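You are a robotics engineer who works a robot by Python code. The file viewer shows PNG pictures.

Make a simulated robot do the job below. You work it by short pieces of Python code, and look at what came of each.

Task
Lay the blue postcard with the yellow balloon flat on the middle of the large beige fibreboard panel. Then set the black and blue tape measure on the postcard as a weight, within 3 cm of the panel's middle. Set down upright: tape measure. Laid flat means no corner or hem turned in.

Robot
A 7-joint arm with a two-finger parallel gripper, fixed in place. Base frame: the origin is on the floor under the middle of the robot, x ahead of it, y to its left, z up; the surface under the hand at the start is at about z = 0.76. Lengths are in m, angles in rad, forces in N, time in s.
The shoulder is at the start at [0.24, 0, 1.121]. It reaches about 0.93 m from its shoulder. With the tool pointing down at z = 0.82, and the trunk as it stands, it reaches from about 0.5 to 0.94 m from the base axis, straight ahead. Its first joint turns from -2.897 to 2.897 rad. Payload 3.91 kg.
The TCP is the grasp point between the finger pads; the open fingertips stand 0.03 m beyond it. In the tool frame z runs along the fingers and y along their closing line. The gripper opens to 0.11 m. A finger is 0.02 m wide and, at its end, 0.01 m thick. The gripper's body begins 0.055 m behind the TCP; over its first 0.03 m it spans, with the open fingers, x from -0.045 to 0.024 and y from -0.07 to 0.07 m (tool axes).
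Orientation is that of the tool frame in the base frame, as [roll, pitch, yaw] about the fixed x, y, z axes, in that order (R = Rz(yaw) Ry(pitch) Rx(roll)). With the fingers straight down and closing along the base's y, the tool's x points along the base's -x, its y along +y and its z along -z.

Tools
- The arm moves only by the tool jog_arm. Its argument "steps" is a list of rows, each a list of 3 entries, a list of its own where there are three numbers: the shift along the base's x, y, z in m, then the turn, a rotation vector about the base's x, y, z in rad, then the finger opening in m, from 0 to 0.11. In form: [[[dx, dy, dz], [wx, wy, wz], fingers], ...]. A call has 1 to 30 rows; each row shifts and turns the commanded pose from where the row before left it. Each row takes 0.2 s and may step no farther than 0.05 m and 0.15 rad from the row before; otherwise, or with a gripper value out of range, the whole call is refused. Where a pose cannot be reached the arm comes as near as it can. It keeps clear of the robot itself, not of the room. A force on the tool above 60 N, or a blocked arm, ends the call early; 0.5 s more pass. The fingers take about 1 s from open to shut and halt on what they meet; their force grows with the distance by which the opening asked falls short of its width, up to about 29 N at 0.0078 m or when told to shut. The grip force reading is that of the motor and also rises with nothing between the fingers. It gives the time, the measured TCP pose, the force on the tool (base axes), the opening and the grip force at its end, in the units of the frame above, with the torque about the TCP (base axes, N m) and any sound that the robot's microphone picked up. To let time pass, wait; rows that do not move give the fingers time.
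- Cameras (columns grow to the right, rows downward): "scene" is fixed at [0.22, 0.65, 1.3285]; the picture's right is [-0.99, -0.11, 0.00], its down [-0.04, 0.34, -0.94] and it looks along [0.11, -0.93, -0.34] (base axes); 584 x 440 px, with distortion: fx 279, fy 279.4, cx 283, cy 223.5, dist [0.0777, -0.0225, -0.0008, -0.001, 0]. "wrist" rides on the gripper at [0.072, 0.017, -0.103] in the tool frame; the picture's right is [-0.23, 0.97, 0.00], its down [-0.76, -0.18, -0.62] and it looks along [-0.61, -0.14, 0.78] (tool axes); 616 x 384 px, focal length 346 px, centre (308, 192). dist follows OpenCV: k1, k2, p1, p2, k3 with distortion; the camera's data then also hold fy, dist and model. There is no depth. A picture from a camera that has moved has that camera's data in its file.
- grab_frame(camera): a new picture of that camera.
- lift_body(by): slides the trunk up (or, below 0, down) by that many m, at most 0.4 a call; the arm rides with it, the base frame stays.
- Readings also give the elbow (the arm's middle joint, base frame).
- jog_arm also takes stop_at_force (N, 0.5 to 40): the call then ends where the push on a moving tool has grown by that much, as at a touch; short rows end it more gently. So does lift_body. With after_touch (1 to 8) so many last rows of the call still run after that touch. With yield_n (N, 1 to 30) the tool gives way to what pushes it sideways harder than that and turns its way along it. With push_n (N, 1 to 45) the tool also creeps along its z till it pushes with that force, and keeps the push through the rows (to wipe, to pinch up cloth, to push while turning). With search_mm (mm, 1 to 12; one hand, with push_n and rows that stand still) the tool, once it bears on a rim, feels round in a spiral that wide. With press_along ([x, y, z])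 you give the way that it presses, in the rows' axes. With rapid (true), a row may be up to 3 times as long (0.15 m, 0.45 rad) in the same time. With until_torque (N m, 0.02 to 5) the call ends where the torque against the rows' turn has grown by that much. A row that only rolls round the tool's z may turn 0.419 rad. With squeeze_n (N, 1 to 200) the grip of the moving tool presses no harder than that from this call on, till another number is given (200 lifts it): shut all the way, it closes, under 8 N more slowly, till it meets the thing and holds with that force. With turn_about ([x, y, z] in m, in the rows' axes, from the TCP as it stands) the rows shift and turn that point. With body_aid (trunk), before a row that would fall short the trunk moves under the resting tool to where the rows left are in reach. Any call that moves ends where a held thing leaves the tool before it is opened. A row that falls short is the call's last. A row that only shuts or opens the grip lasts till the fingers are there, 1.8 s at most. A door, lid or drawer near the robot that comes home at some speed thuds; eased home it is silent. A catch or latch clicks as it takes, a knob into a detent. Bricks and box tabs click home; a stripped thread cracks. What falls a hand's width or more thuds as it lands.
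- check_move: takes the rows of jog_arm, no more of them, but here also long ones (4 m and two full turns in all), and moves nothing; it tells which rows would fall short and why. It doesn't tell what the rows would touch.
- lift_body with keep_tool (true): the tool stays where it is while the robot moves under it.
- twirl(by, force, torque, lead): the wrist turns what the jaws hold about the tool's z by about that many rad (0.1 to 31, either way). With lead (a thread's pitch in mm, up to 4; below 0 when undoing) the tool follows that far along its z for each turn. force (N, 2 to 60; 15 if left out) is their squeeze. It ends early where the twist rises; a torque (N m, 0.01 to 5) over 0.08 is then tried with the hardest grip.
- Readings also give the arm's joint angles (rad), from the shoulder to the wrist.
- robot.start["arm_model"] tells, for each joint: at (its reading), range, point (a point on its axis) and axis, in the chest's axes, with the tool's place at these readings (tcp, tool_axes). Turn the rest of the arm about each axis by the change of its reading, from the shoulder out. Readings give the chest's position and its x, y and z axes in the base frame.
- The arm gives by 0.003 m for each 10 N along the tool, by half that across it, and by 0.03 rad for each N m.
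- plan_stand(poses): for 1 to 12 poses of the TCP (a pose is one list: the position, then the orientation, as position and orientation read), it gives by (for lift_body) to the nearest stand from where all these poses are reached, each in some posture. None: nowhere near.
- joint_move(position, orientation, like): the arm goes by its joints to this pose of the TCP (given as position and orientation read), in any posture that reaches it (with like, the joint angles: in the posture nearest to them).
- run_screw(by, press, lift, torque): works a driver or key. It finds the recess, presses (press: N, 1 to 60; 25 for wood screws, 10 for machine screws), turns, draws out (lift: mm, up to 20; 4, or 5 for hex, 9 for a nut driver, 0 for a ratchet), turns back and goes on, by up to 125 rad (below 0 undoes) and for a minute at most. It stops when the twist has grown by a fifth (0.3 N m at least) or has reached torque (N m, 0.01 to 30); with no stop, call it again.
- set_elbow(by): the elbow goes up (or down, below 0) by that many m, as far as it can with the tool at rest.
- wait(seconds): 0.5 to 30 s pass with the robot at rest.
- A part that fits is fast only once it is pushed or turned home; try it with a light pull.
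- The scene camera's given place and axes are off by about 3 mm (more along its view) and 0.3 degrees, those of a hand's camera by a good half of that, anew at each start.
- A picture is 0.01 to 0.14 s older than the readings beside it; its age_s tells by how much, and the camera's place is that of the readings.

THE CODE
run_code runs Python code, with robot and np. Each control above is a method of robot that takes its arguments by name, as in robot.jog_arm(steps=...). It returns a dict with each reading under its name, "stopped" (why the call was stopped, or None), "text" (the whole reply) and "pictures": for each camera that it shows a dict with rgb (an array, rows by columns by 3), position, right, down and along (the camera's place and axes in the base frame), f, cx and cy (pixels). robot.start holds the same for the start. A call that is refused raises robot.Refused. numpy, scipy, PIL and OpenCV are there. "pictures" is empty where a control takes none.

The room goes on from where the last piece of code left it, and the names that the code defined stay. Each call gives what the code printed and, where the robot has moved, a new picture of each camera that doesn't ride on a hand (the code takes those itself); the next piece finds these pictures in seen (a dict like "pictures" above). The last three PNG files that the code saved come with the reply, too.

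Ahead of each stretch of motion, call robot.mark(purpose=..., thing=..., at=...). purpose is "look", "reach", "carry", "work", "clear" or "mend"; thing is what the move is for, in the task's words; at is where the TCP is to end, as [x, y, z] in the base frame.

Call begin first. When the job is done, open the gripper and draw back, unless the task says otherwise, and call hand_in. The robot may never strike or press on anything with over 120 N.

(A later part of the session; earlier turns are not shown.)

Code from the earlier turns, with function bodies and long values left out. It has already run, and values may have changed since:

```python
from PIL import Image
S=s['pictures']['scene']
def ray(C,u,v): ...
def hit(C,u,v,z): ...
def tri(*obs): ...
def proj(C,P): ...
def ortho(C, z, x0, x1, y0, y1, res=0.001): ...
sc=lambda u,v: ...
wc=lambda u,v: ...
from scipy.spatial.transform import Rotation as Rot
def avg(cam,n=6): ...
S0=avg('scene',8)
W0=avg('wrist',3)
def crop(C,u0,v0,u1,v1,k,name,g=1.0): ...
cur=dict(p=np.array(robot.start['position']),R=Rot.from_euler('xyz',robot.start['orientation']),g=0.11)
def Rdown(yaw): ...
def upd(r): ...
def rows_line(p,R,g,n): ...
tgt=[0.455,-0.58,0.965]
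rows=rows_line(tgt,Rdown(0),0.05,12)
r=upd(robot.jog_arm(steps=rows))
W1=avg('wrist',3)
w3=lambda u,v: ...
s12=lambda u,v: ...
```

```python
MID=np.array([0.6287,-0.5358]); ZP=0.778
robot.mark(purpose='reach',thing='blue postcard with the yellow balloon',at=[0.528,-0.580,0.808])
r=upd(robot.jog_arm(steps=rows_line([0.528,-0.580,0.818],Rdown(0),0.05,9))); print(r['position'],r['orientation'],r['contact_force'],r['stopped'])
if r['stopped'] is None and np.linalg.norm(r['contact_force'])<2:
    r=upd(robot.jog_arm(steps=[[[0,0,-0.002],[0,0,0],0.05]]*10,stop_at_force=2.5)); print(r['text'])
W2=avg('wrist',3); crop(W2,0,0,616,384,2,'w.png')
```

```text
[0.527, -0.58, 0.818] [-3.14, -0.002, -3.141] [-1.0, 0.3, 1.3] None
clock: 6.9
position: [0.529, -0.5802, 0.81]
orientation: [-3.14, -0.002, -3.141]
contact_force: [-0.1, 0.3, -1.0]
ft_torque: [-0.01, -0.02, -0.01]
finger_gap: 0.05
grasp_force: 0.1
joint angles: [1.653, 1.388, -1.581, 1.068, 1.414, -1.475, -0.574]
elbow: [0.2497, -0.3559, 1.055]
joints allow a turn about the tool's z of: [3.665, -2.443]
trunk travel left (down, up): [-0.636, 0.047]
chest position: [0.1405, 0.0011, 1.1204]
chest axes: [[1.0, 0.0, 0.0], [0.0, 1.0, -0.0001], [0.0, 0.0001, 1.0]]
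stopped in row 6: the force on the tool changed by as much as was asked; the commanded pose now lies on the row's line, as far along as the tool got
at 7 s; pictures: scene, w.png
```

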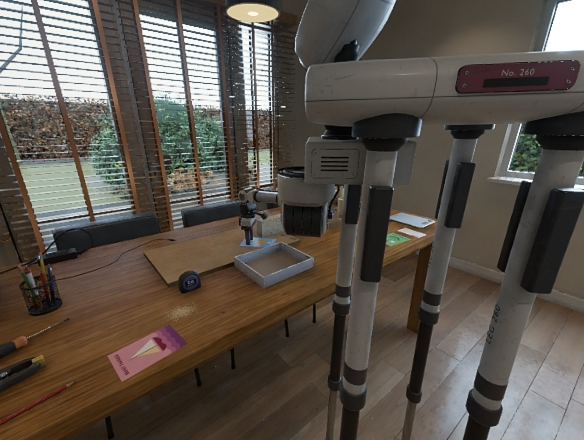

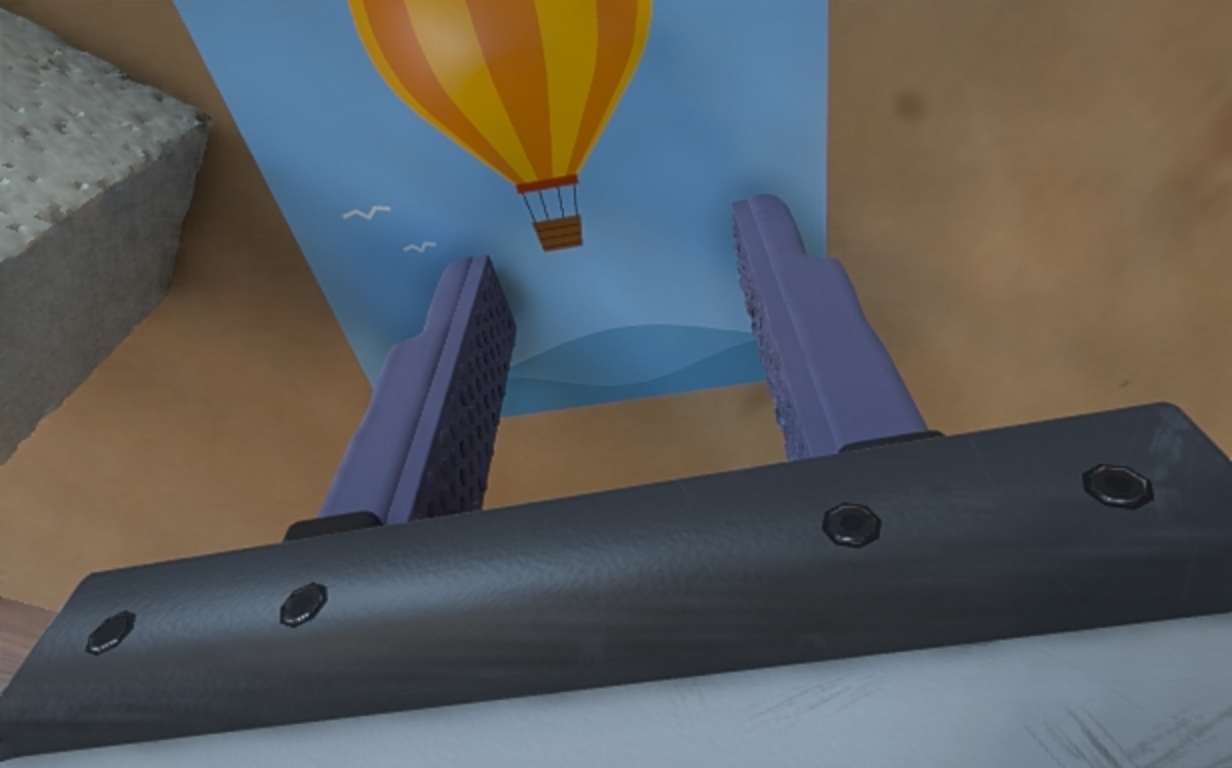

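```python
c0=np.array([0.484,-0.589]); off=cur['p'][:2]-c0; TH=np.radians(48)
R2=lambda a:np.array([[np.cos(a),-np.sin(a)],[np.sin(a),np.cos(a)]])
pend=MID+R2(TH)@off; print(pend)
d=(pend-cur['p'][:2]); d/=np.linalg.norm(d)
robot.mark(purpose='carry',thing='blue postcard with the yellow balloon',at=[float(pend[0]),float(pend[1]),0.809])
rows=[[[0,0,0],[0,0,0],0.05]]*3+[[[d[0]*s,d[1]*s,0],[0,0,0],0.05] for s in (0.002,0.004,0.006,0.006,0.006,0.004)]
r=upd(robot.jog_arm(steps=rows,push_n=5)); print(r['text'])
W3=avg('wrist',1); crop(W3,0,0,616,384,2,'w.png')
```

```text
[ 0.6523 -0.4965]
clock: 9.2
position: [0.5507, -0.5639, 0.81]
orientation: [-3.14, -0.002, -3.141]
contact_force: [0.1, -0.9, 5.4]
ft_torque: [0.03, 0.01, 0.03]
finger_gap: 0.0499
grasp_force: 0.1
joint angles: [1.62, 1.381, -1.573, 1.089, 1.401, -1.482, -0.522]
elbow: [0.258, -0.3537, 1.0523]
joints allow a turn about the tool's z of: [3.491, -2.443]
trunk travel left (down, up): [-0.636, 0.047]
chest position: [0.1402, 0.0013, 1.1205]
chest axes: [[1.0, 0.0, 0.0004], [0.0, 1.0, -0.0002], [-0.0004, 0.0002, 1.0]]
at 9 s; pictures: scene, w.png
```

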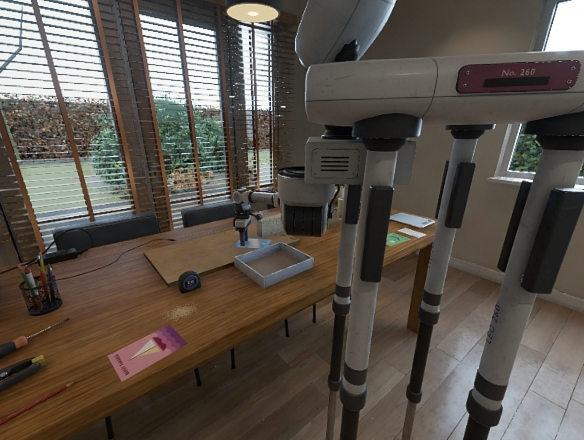

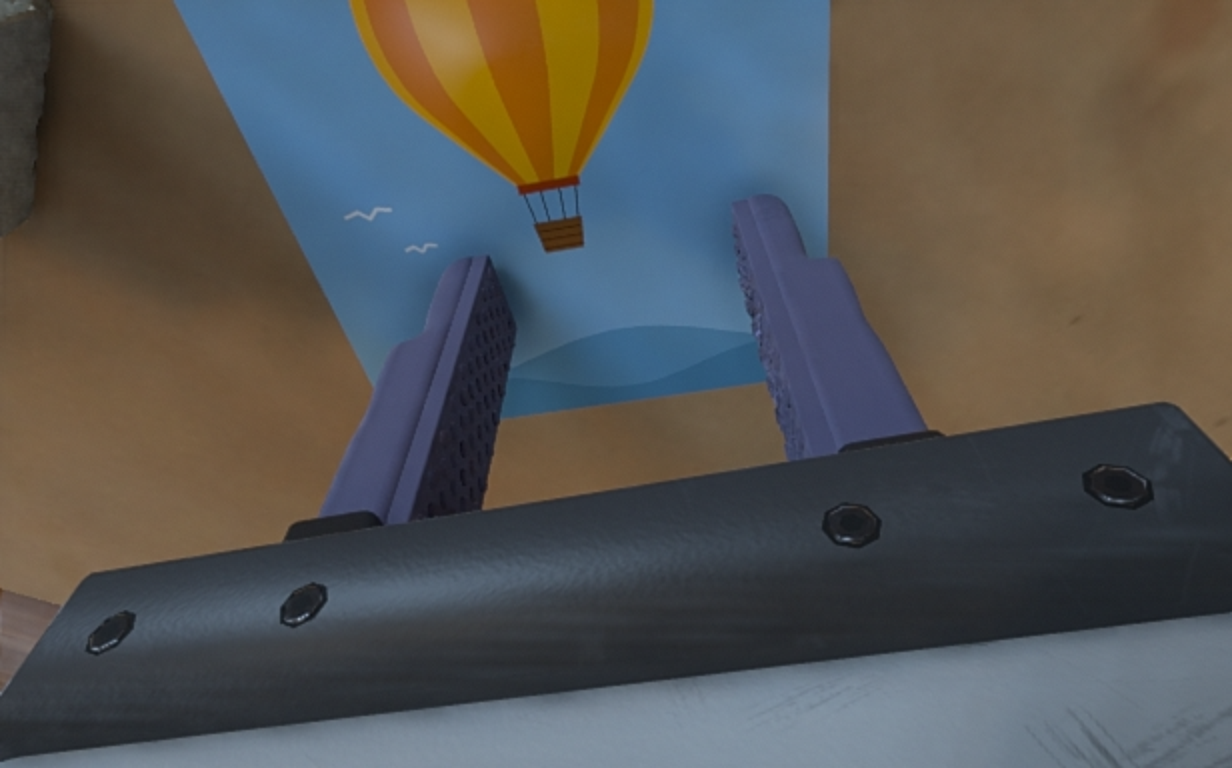

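```python
n=18; s=(1-np.cos(np.linspace(0,np.pi,n+1)))/2; th=TH*s**1.8
P=cur['p'][:2]+np.outer(s,pend-cur['p'][:2])
B=np.linspace([0.479,-0.650],[0.513,-0.684],8)
cl=[]
for p,t in zip(P,th):
    c=p-R2(t)@off; q=np.abs((B-c)@R2(t-np.radians(2.5)))-[0.082,0.056]
    cl.append(np.linalg.norm(np.maximum(q,0),axis=1).min())
print(np.array(cl))
rows=[[[*(P[i+1]-P[i]).tolist(),0],[0,0,float(th[i+1]-th[i])],0.05] for i in range(n)]
if min(cl)>0.008:
    r=upd(robot.jog_arm(steps=rows,push_n=5)); print(r['text'])
    W4=avg('wrist',2); crop(W4,0,0,616,384,2,'w.png')
    S4=avg('scene',4); Image.fromarray(ortho(S4,0.774,0.2,1.05,-1.0,-0.1,0.001)).save('o.png')
```

```text
[0.0224 0.0229 0.0244 0.0267 0.0294 0.0319 0.0337 0.034  0.0319 0.0317
 0.0387 0.049  0.0599 0.071  0.082  0.0924 0.0995 0.1035 0.1044]
clock: 13.3
position: [0.6513, -0.4954, 0.81]
orientation: [3.138, 0.003, -2.304]
contact_force: [-0.1, -1.2, 4.6]
ft_torque: [-0.08, -0.08, -0.03]
finger_gap: 0.0499
grasp_force: 0.1
joint angles: [1.424, 1.37, -1.552, 1.075, 1.388, -1.494, -1.182]
elbow: [0.3249, -0.3457, 1.05]
joints allow a turn about the tool's z of: [4.189, -1.745]
trunk travel left (down, up): [-0.636, 0.047]
chest position: [0.1403, 0.0013, 1.1205]
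chest axes: [[1.0, 0.0, 0.0002], [0.0, 1.0, -0.0002], [-0.0002, 0.0002, 1.0]]
at 13 s; pictures: scene, w.png, o.png
```

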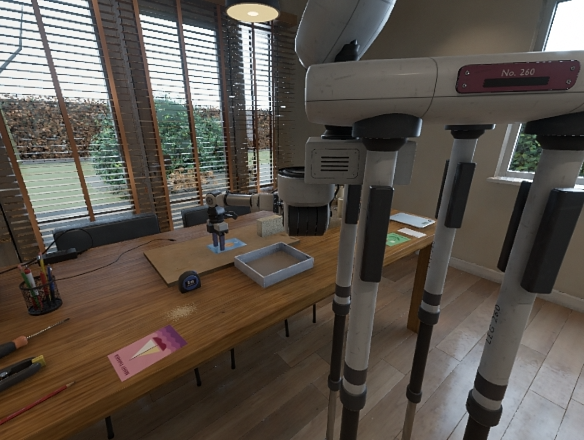

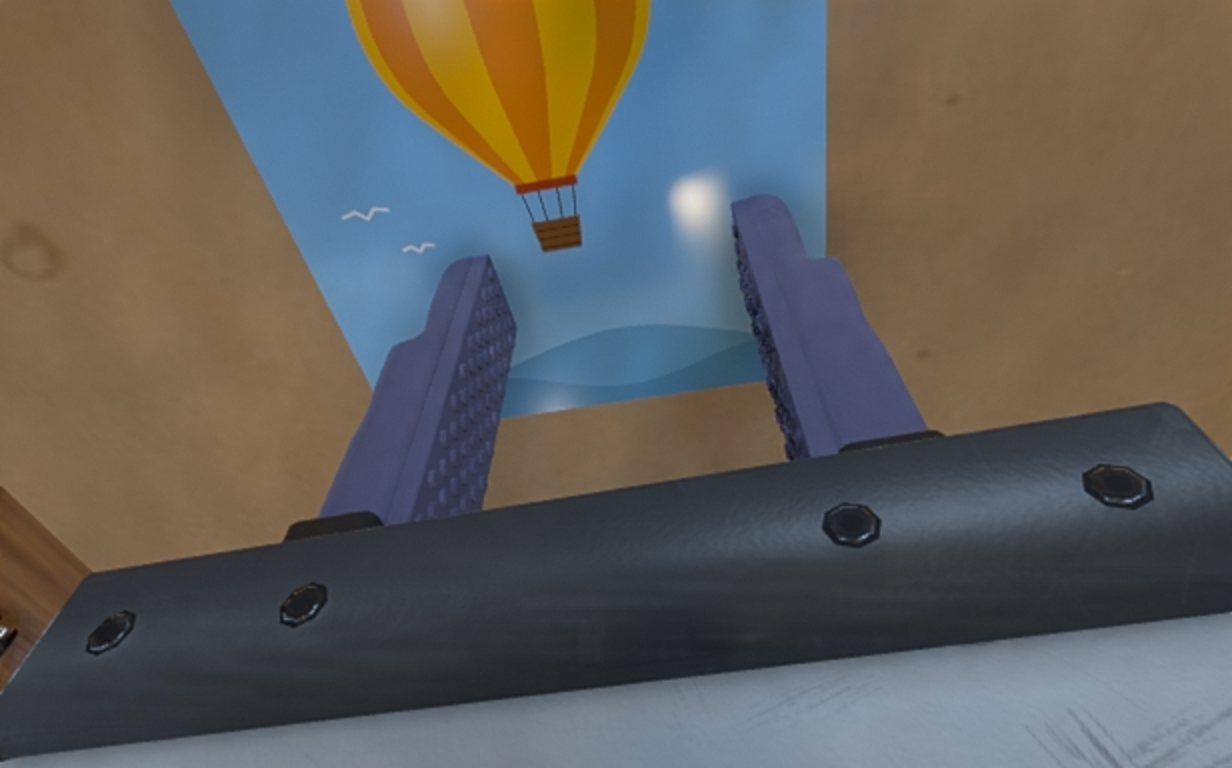

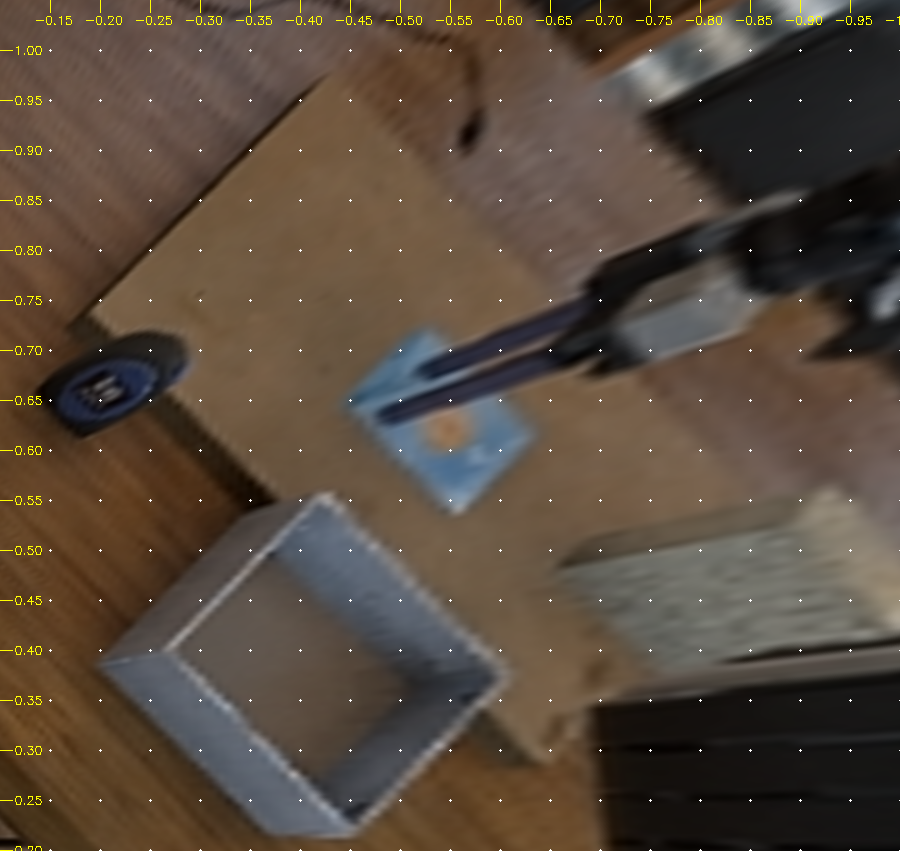

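```python
crop(S4,170,262,210,302,24,'a.png',0.6); crop(W0,385,5,495,110,9,'b.png',0.6)
Image.fromarray(ortho(W0,0.80,0.58,0.74,-0.28,-0.10,0.0002)).save('ow.png')
```

```text
at 13 s; pictures: a.png, b.png, ow.png
```

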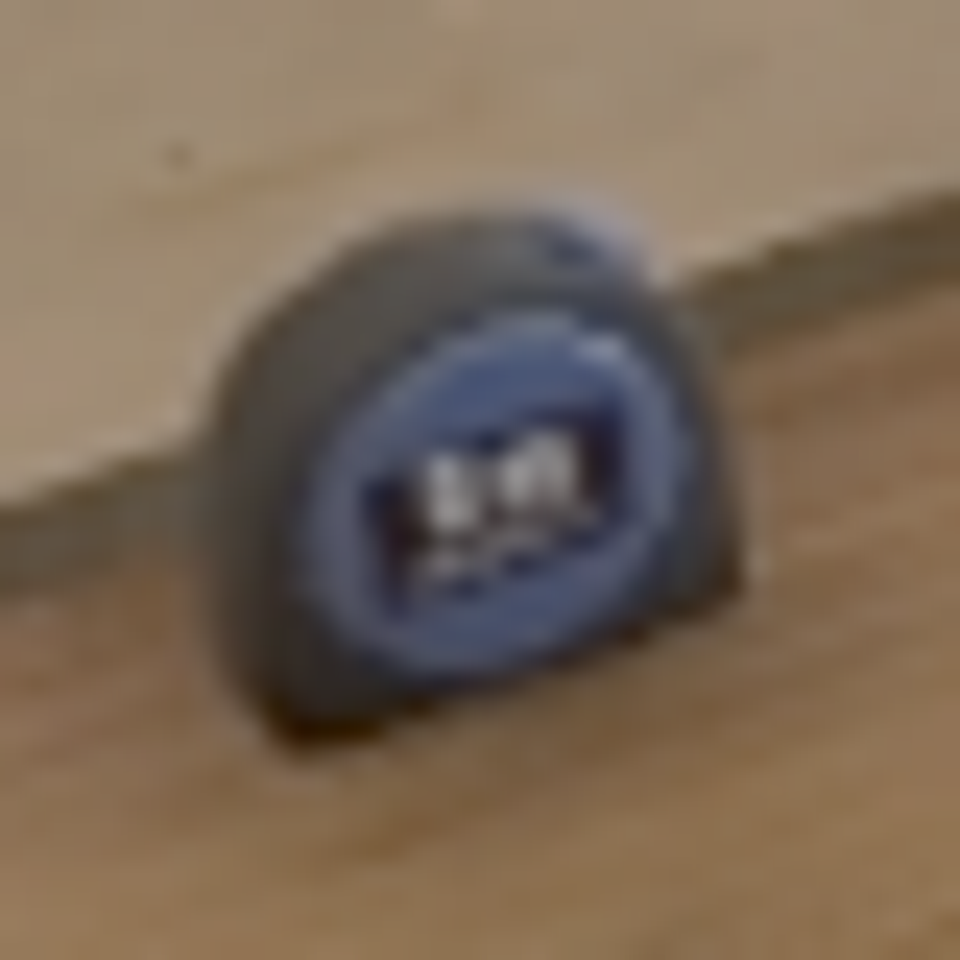

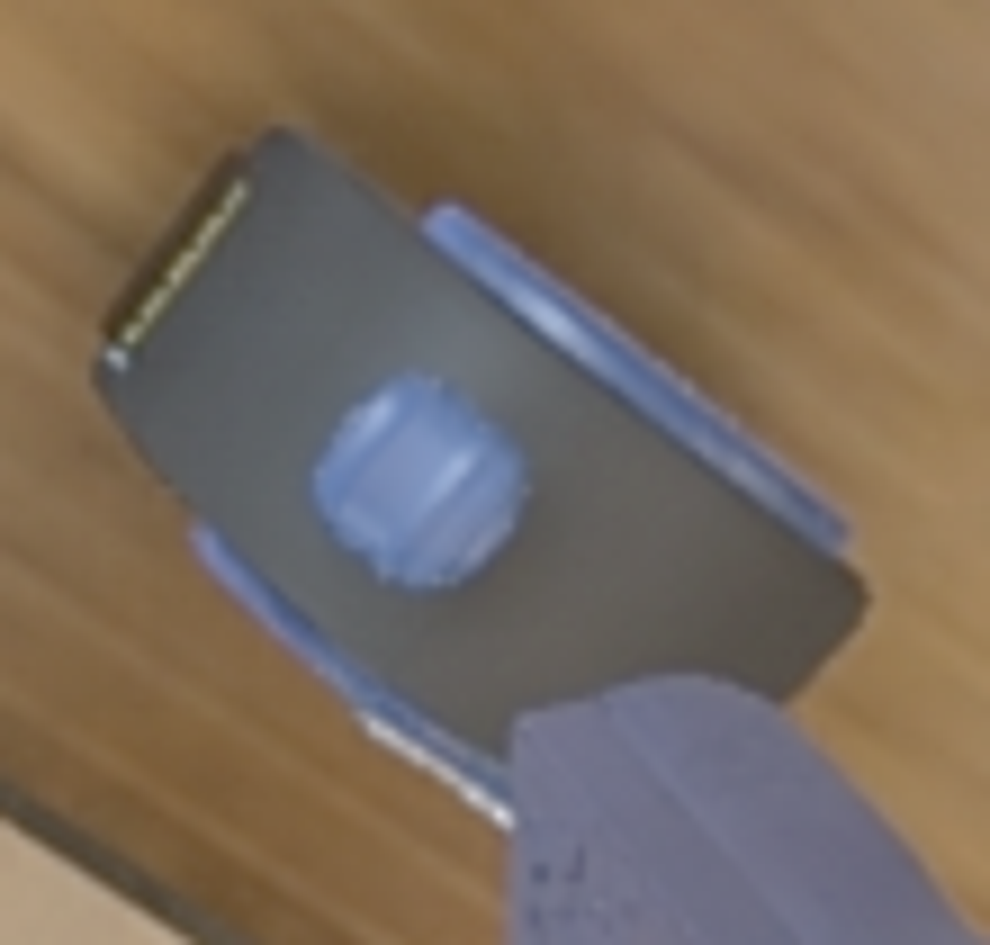

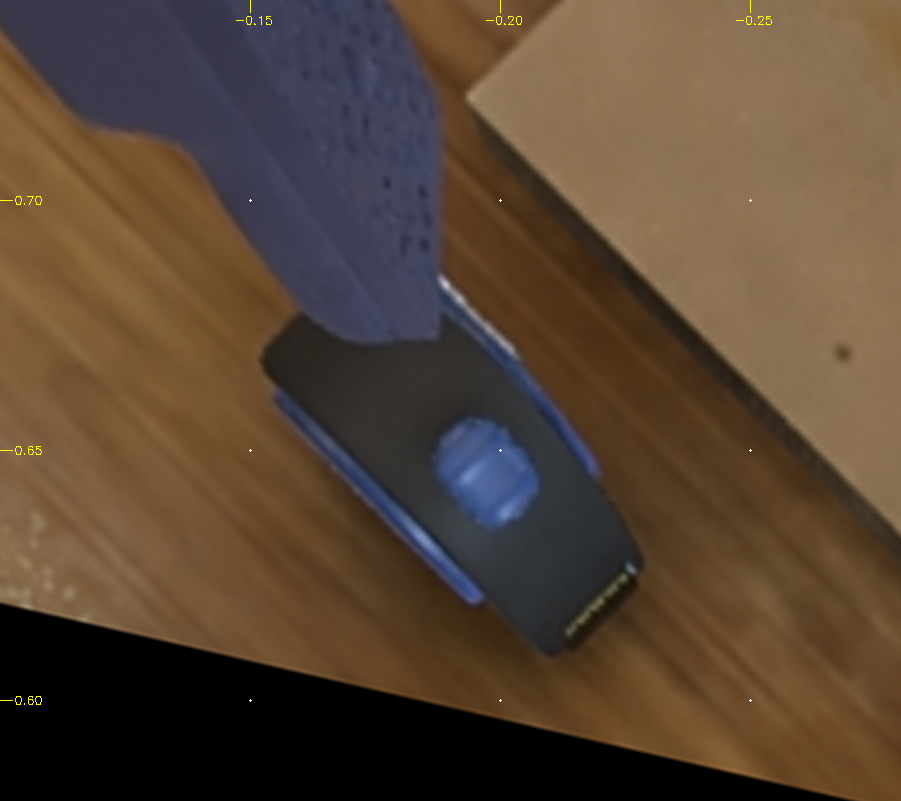

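```python
def rows_bez(ctrl,R,gs,n):
    C=np.array([cur['p']]+[np.array(c,float) for c in ctrl]); t=np.linspace(0,1,400)
    from math import comb
    m=len(C)-1; Pp=sum(comb(m,k)*((1-t)**(m-k)*t**k)[:,None]*C[k] for k in range(m+1))
    L=np.r_[0,np.cumsum(np.linalg.norm(np.diff(Pp,axis=0),axis=1))]
    s=(1-np.cos(np.linspace(0,np.pi,n+1)))/2
    Q=np.stack([np.interp(s*L[-1],L,Pp[:,i]) for i in range(3)],1)
    dw=(R*cur['R'].inv()).as_rotvec(); sr=np.clip((s-0.08)/0.85,0,1)
    if np.isscalar(gs): gs=[gs]*n
    return [[(Q[i+1]-Q[i]).tolist(),(dw*(sr[i+1]-sr[i])).tolist(),float(gs[i])] for i in range(n)]
p=cur['p']
rows=rows_bez([p+[0,0,0.05],p+[0,0,0.12],[0.651,-0.20,0.95],[0.651,-0.188,0.895]],Rdown(np.radians(43)),[0.05]*4+[0.075]*12,16)
print(robot.check_move(steps=rows)['text'])
robot.mark(purpose='reach',thing='black and blue tape measure',at=[0.652,-0.187,0.808])
r=upd(robot.jog_arm(steps=rows)); print(r['text'])
W5=avg('wrist',3); crop(W5,0,0,616,384,3,'w.png',0.7)
S5=avg('scene',4); Image.fromarray(ortho(S5,0.774,0.2,1.05,-1.0,-0.1,0.001)).save('o.png')
Image.fromarray(ortho(W5,0.80,0.58,0.74,-0.28,-0.10,0.0002)).save('ow.png')
```

```text
every row is in reach
clock: 16.7
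position: [0.6513, -0.1883, 0.8914]
orientation: [-3.14, -0.002, -2.394]
contact_force: [0.1, -0.7, 0.5]
ft_torque: [-0.03, 0.0, -0.01]
finger_gap: 0.0749
grasp_force: 0.1
joint angles: [1.422, 1.407, -1.527, 1.986, 1.435, -1.676, -0.197]
elbow: [0.3268, -0.3483, 1.069]
joints allow a turn about the tool's z of: [3.142, -2.793]
trunk travel left (down, up): [-0.636, 0.047]
chest position: [0.1406, 0.0011, 1.1206]
chest axes: [[1.0, 0.0, -0.0001], [0.0, 1.0, 0.0], [0.0001, 0.0, 1.0]]
at 17 s; pictures: scene, w.png, o.png, ow.png
```

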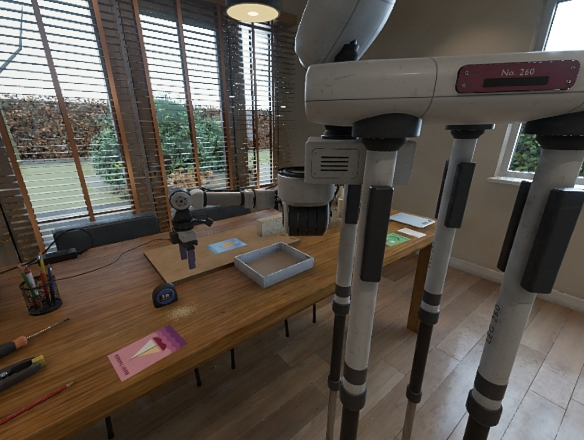

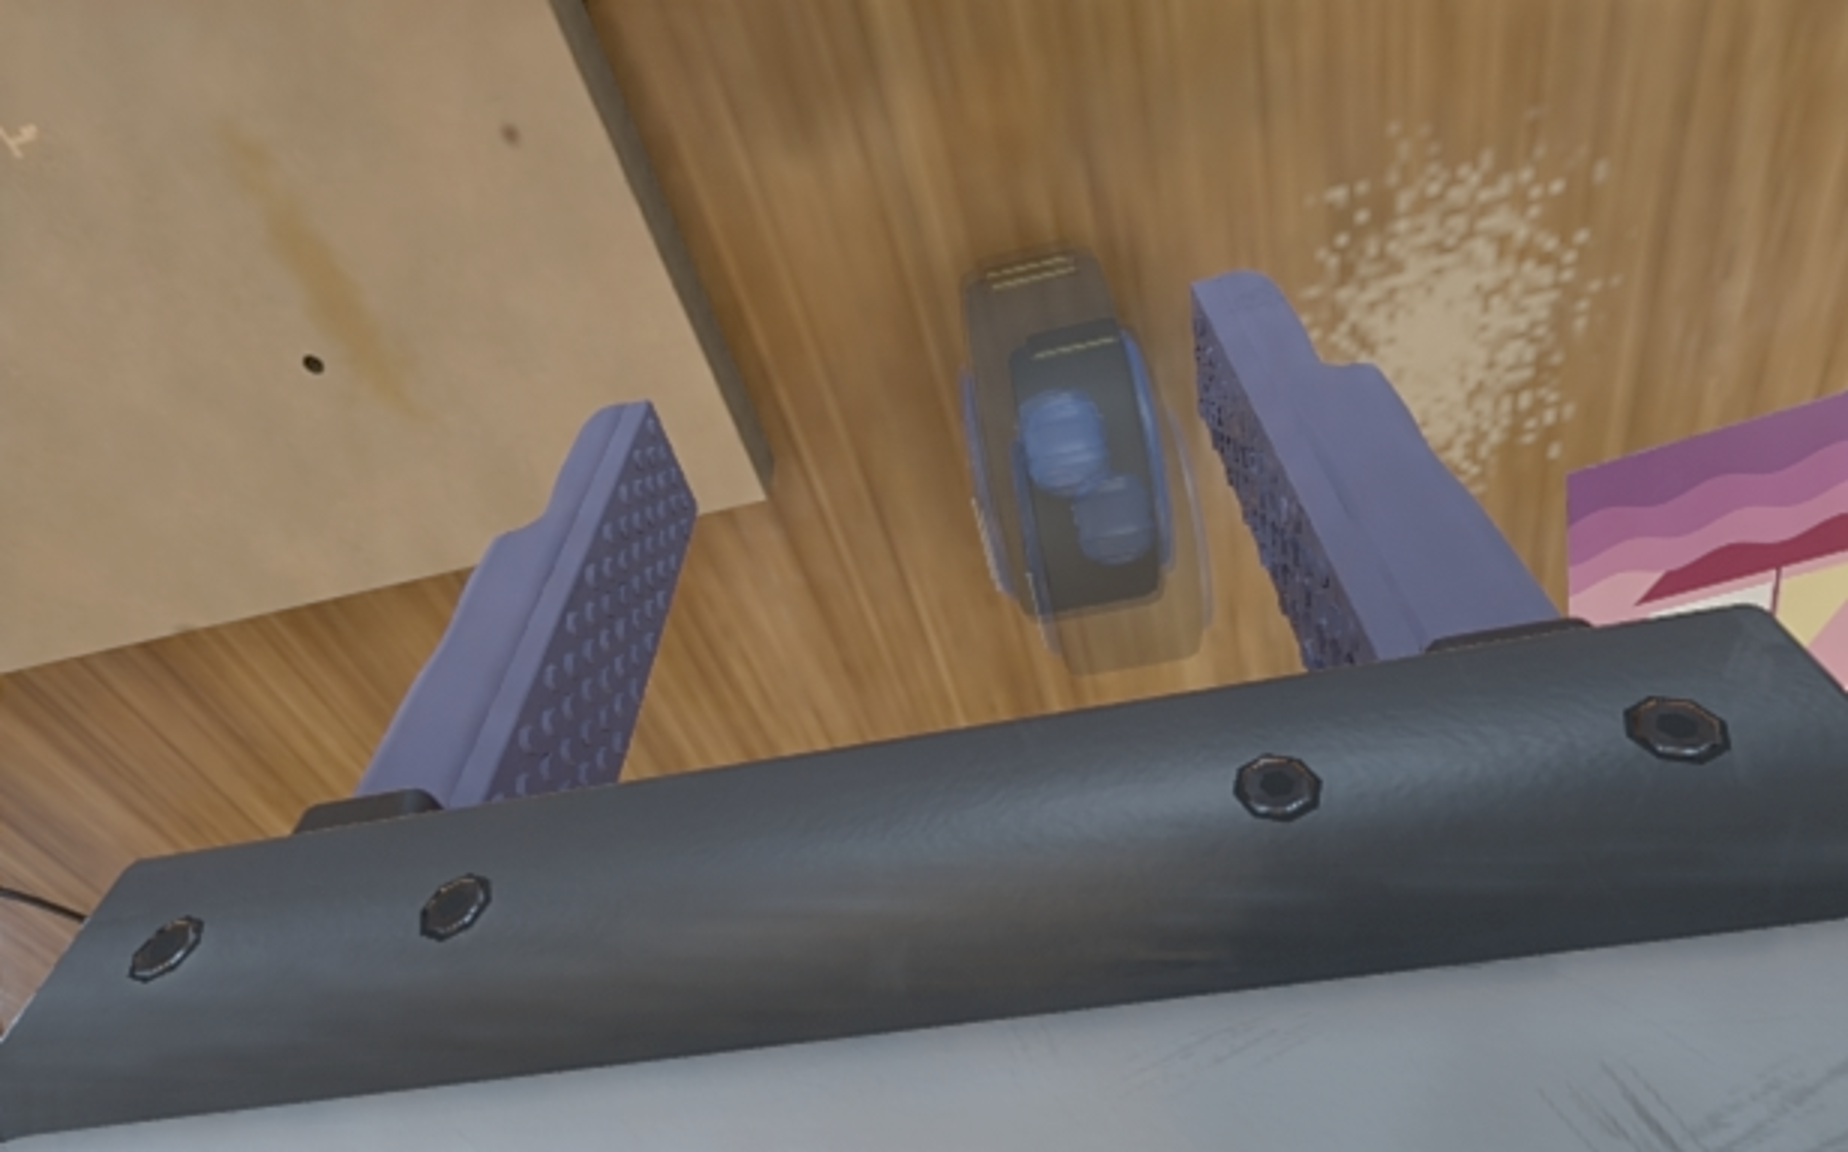

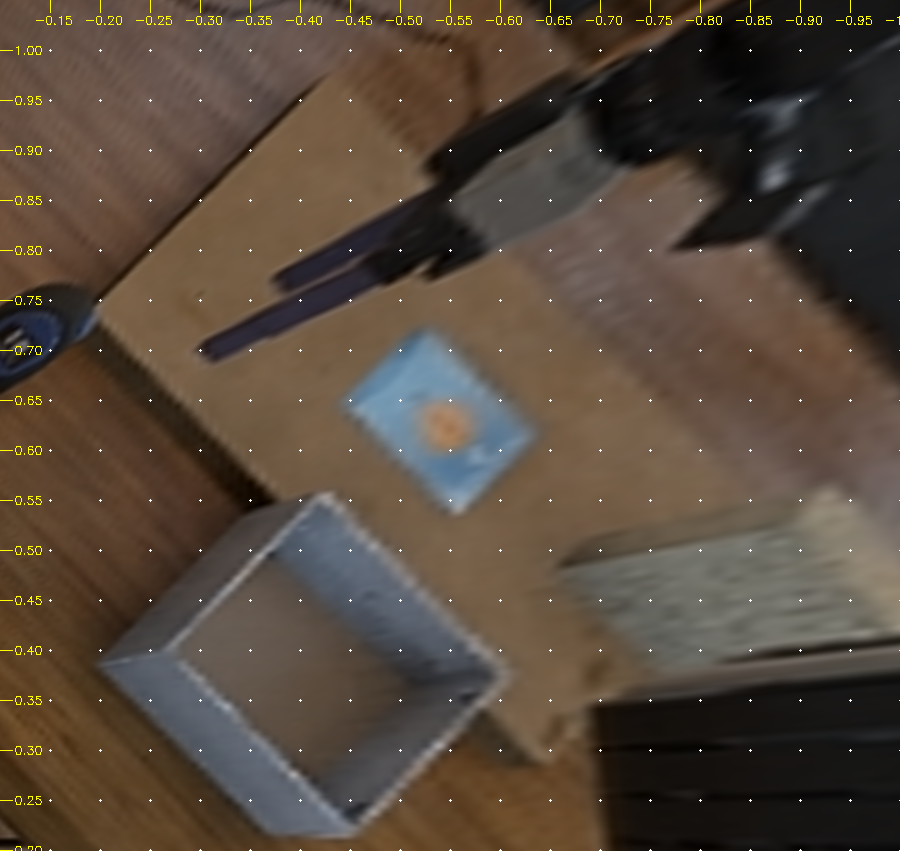

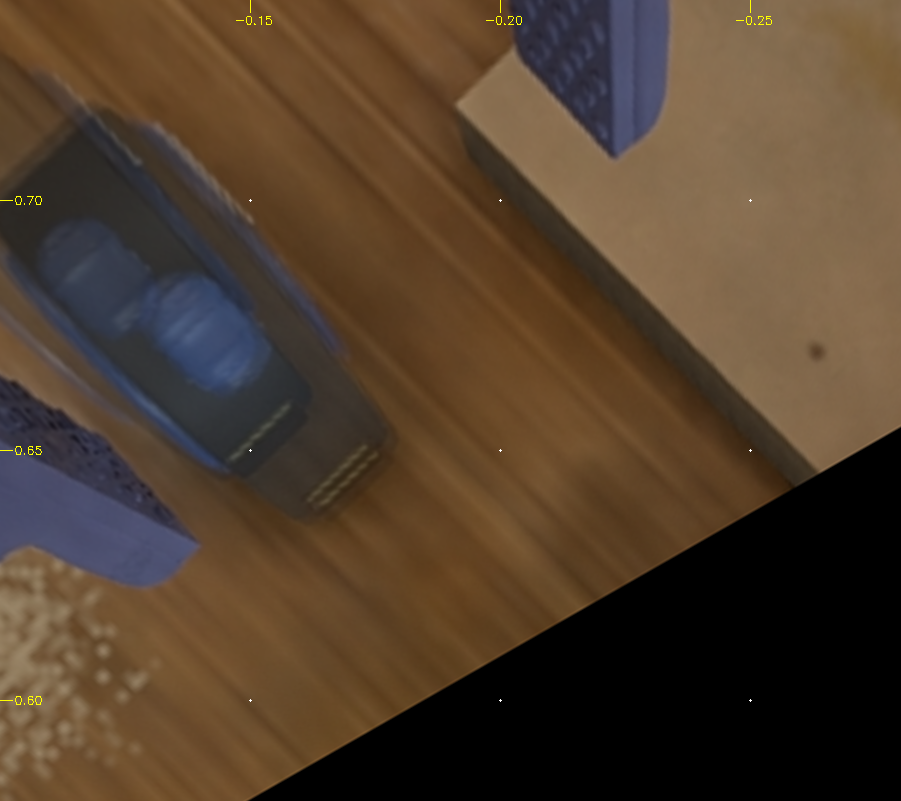

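```python
a=avg('scene',1); W6=avg('wrist',1); b=avg('scene',1); W7=avg('wrist',1)
print(np.abs(a['rgb'][270:320,130:200].astype(int)-b['rgb'][270:320,130:200]).mean(), np.abs(W6['rgb'].astype(int)-W7['rgb']).mean())
crop(W7,0,0,616,384,3,'w.png',0.7); crop(b,120,240,220,330,12,'a.png',0.7); S6=b
Image.fromarray(ortho(W7,0.797,0.62,0.80,-0.22,0.0,0.0002)).save('ow.png')
```

```text
0.7981904761904762 3.302558227362915
at 17 s; pictures: w.png, a.png, ow.png
```

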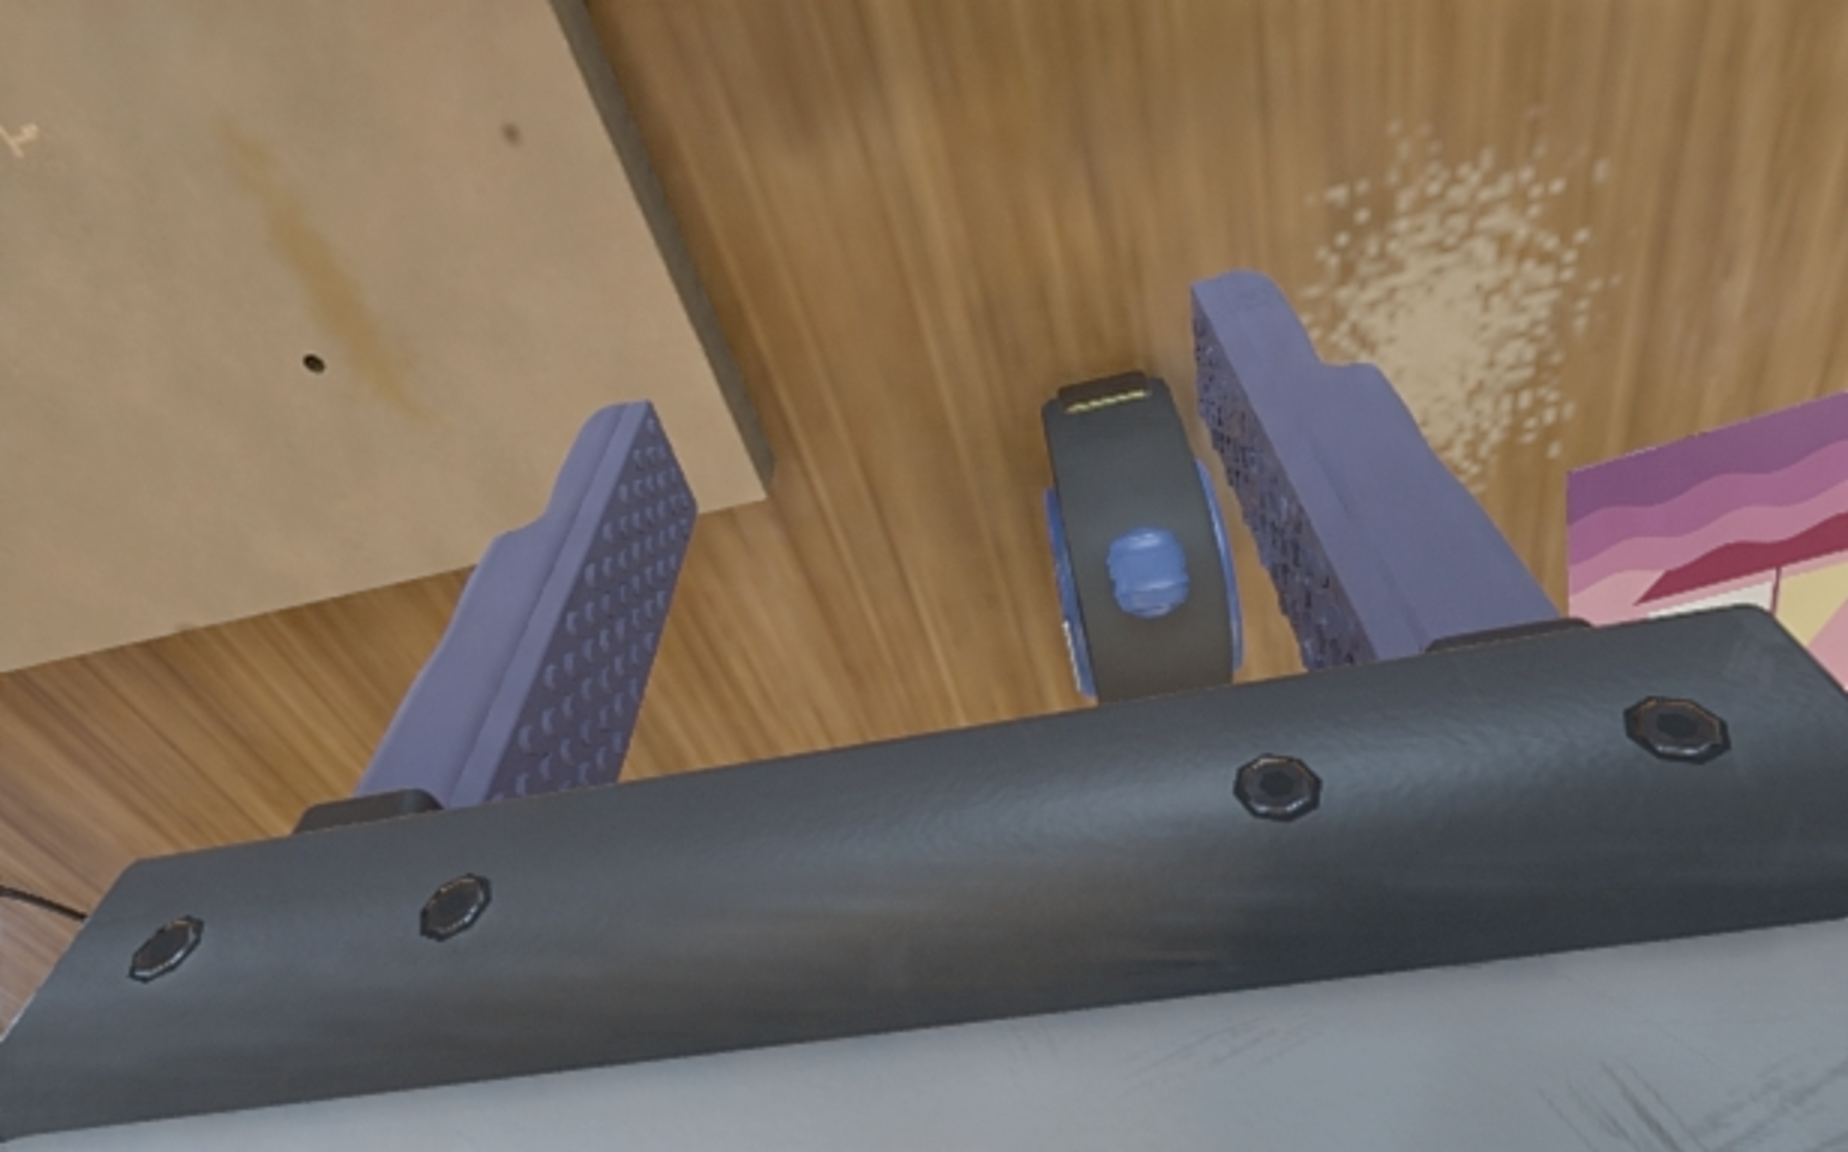

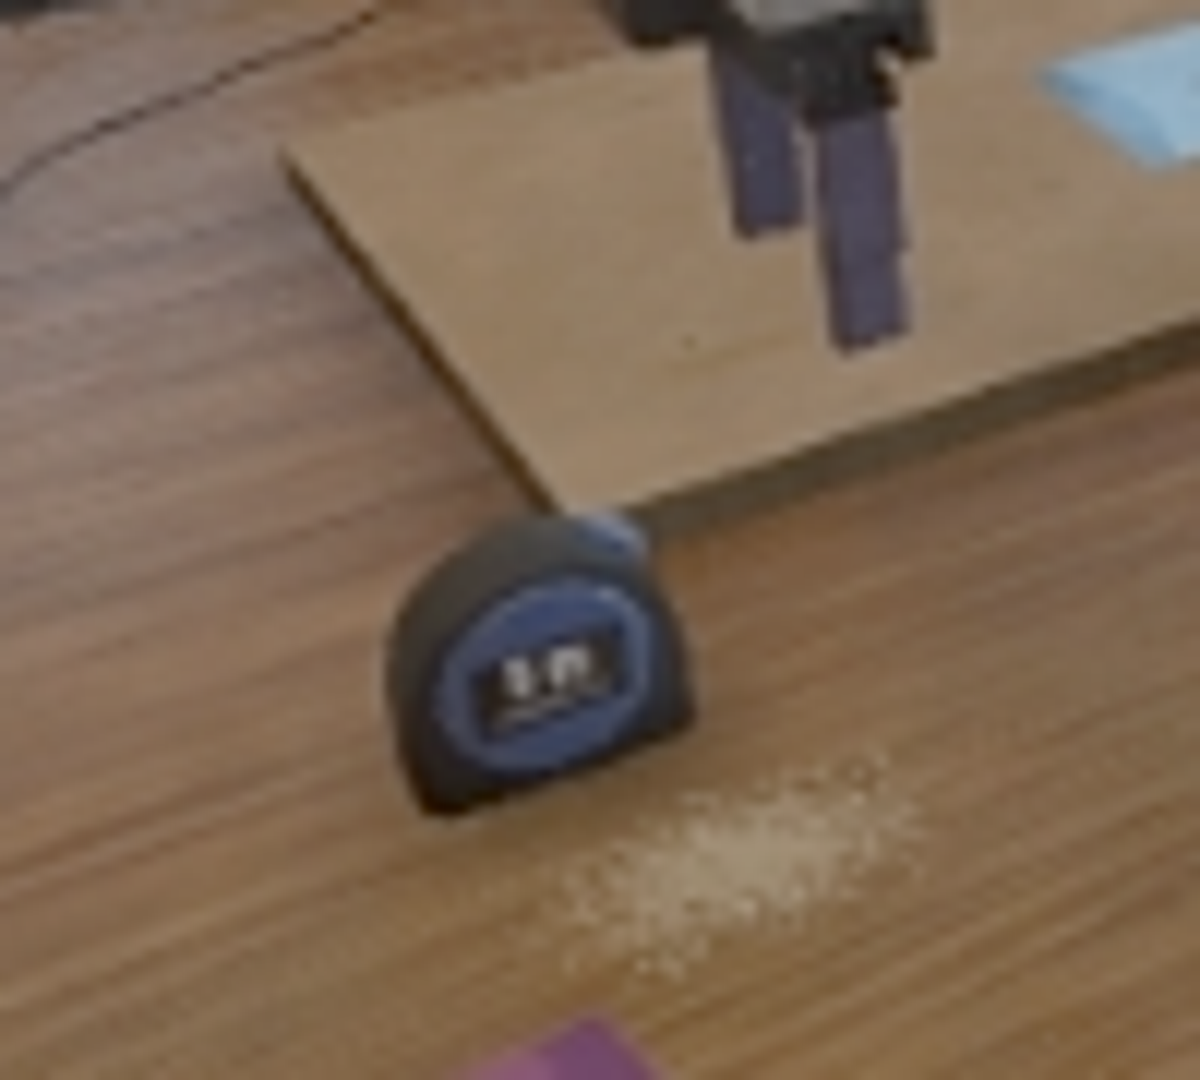

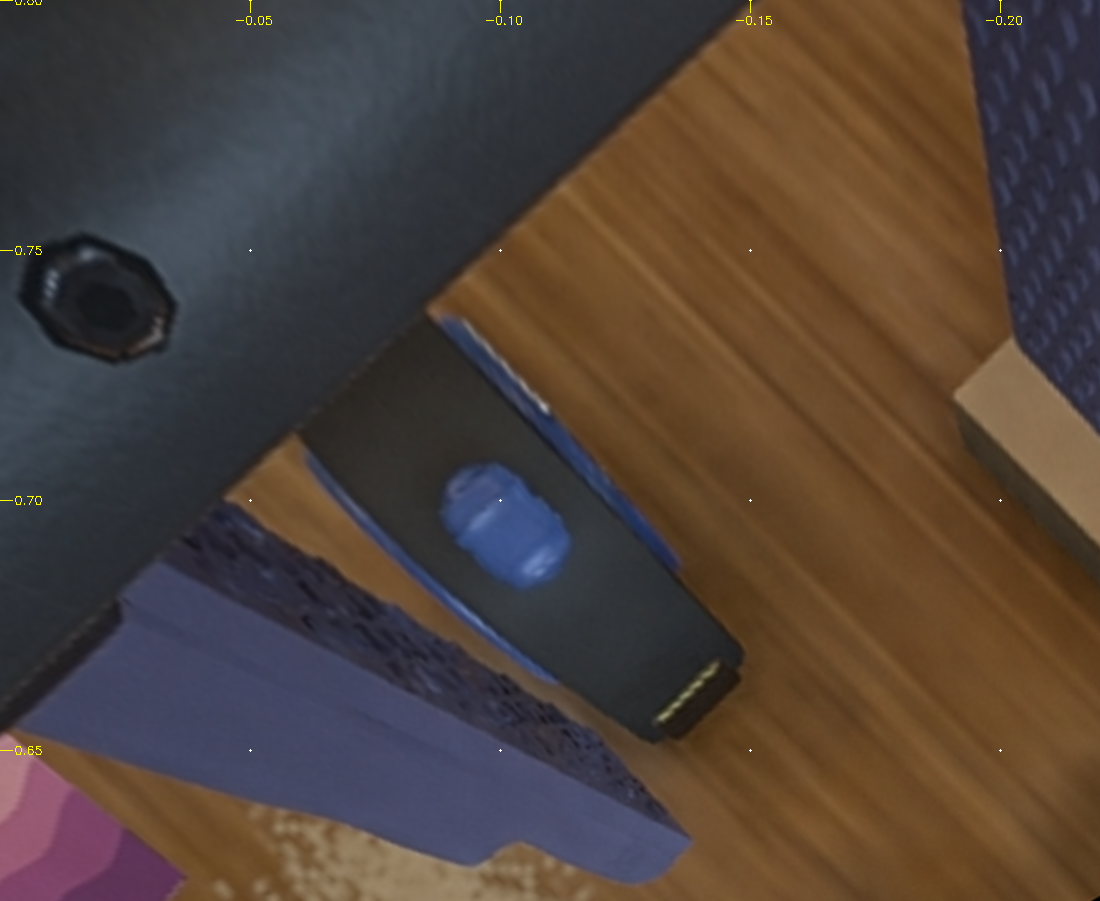

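```python
sa=lambda u,v:((u+.5)/12-.5+120,(v+.5)/12-.5+240)
print('button',tri((S6,*sa(615,532)),(W7,*w3(1148,570))))
print('front bottom corner',tri((S6,*sa(697,722)),(W7,*w3(1164,378))))
print('panel corner',tri((S0,*sc(268,800)),(W7,*w3(768,498))), tri((W0,*wc(1090,324)),(W7,*w3(768,498))))
for z in (0.755,0.76): print(hit(S6,*sa(697,725),z),hit(S6,*sa(435,818),z))
for z in (0.785,0.79,0.795,0.80): print(z,hit(S6,*sa(548,675),z),[hit(W7,*w3(*q),z)[:2] for q in [(1203,462),(1242,668),(1047,490),(1085,695)]])
```

```text
button (array([ 0.6814, -0.1161,  0.8204]), [np.float64(0.0001536698581321179), np.float64(0.00015366985813227276)])
front bottom corner (array([ 0.6634, -0.1132,  0.7621]), [np.float64(0.0006715250596911606), np.float64(0.0006715250596910682)])
panel corner (array([ 0.7356, -0.1861,  0.7739]), [np.float64(0.0008709664014745229), np.float64(0.0008709664014743212)]) (array([ 0.7366, -0.186 ,  0.7739]), [np.float64(5.624644729313152e-05), np.float64(5.624644729307654e-05)])
[ 0.6691 -0.1216  0.755 ] [ 0.7193 -0.0753  0.755 ]
[ 0.6652 -0.1149  0.76  ] [ 0.7149 -0.069   0.76  ]
0.785 [ 0.6966 -0.0994  0.785 ] [array([ 0.6681, -0.1027]), array([ 0.7155, -0.0503]), array([ 0.6932, -0.1303]), array([ 0.7459, -0.0818])]
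0.79 [ 0.6922 -0.0925  0.79  ] [array([ 0.6661, -0.1056]), array([ 0.7124, -0.0544]), array([ 0.6906, -0.1325]), array([ 0.742 , -0.0853])]
0.795 [ 0.6878 -0.0856  0.795 ] [array([ 0.6642, -0.1085]), array([ 0.7093, -0.0586]), array([ 0.688 , -0.1348]), array([ 0.7382, -0.0887])]
0.8 [ 0.6834 -0.0787  0.8   ] [array([ 0.6622, -0.1114]), array([ 0.7062, -0.0627]), array([ 0.6855, -0.1371]), array([ 0.7344, -0.0921])]
at 17 s; pictures: none, as the robot has not moved
```

```python
G=np.array([0.6985,-0.1005,0.807])
rows=rows_bez([[G[0],G[1],0.897],[G[0],G[1],0.885],G],Rdown(np.radians(44)),0.075,11)
robot.mark(purpose='reach',thing='black and blue tape measure',at=G.tolist())
r=upd(robot.jog_arm(steps=rows)); print(r['text'])
W8=avg('wrist',1); crop(W8,0,0,616,384,2,'w.png',0.7); S8=avg('scene',1); crop(S8,120,240,220,330,10,'a.png',0.7)
```

```text
clock: 19.7
position: [0.7004, -0.1005, 0.808]
orientation: [-3.138, 0.0, -2.375]
contact_force: [0.1, 0.6, -0.1]
ft_torque: [0.0, 0.02, -0.02]
finger_gap: 0.0749
grasp_force: 0.1
joint angles: [1.183, 1.307, -1.66, 1.878, 1.29, -1.567, -0.059]
elbow: [0.4047, -0.3099, 1.0224]
joints allow a turn about the tool's z of: [3.316, -2.967]
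trunk travel left (down, up): [-0.636, 0.047]
chest position: [0.1405, 0.0011, 1.1202]
chest axes: [[1.0, 0.0, 0.0], [0.0, 1.0, 0.0], [0.0, 0.0, 1.0]]
at 20 s; pictures: scene, w.png, a.png
```

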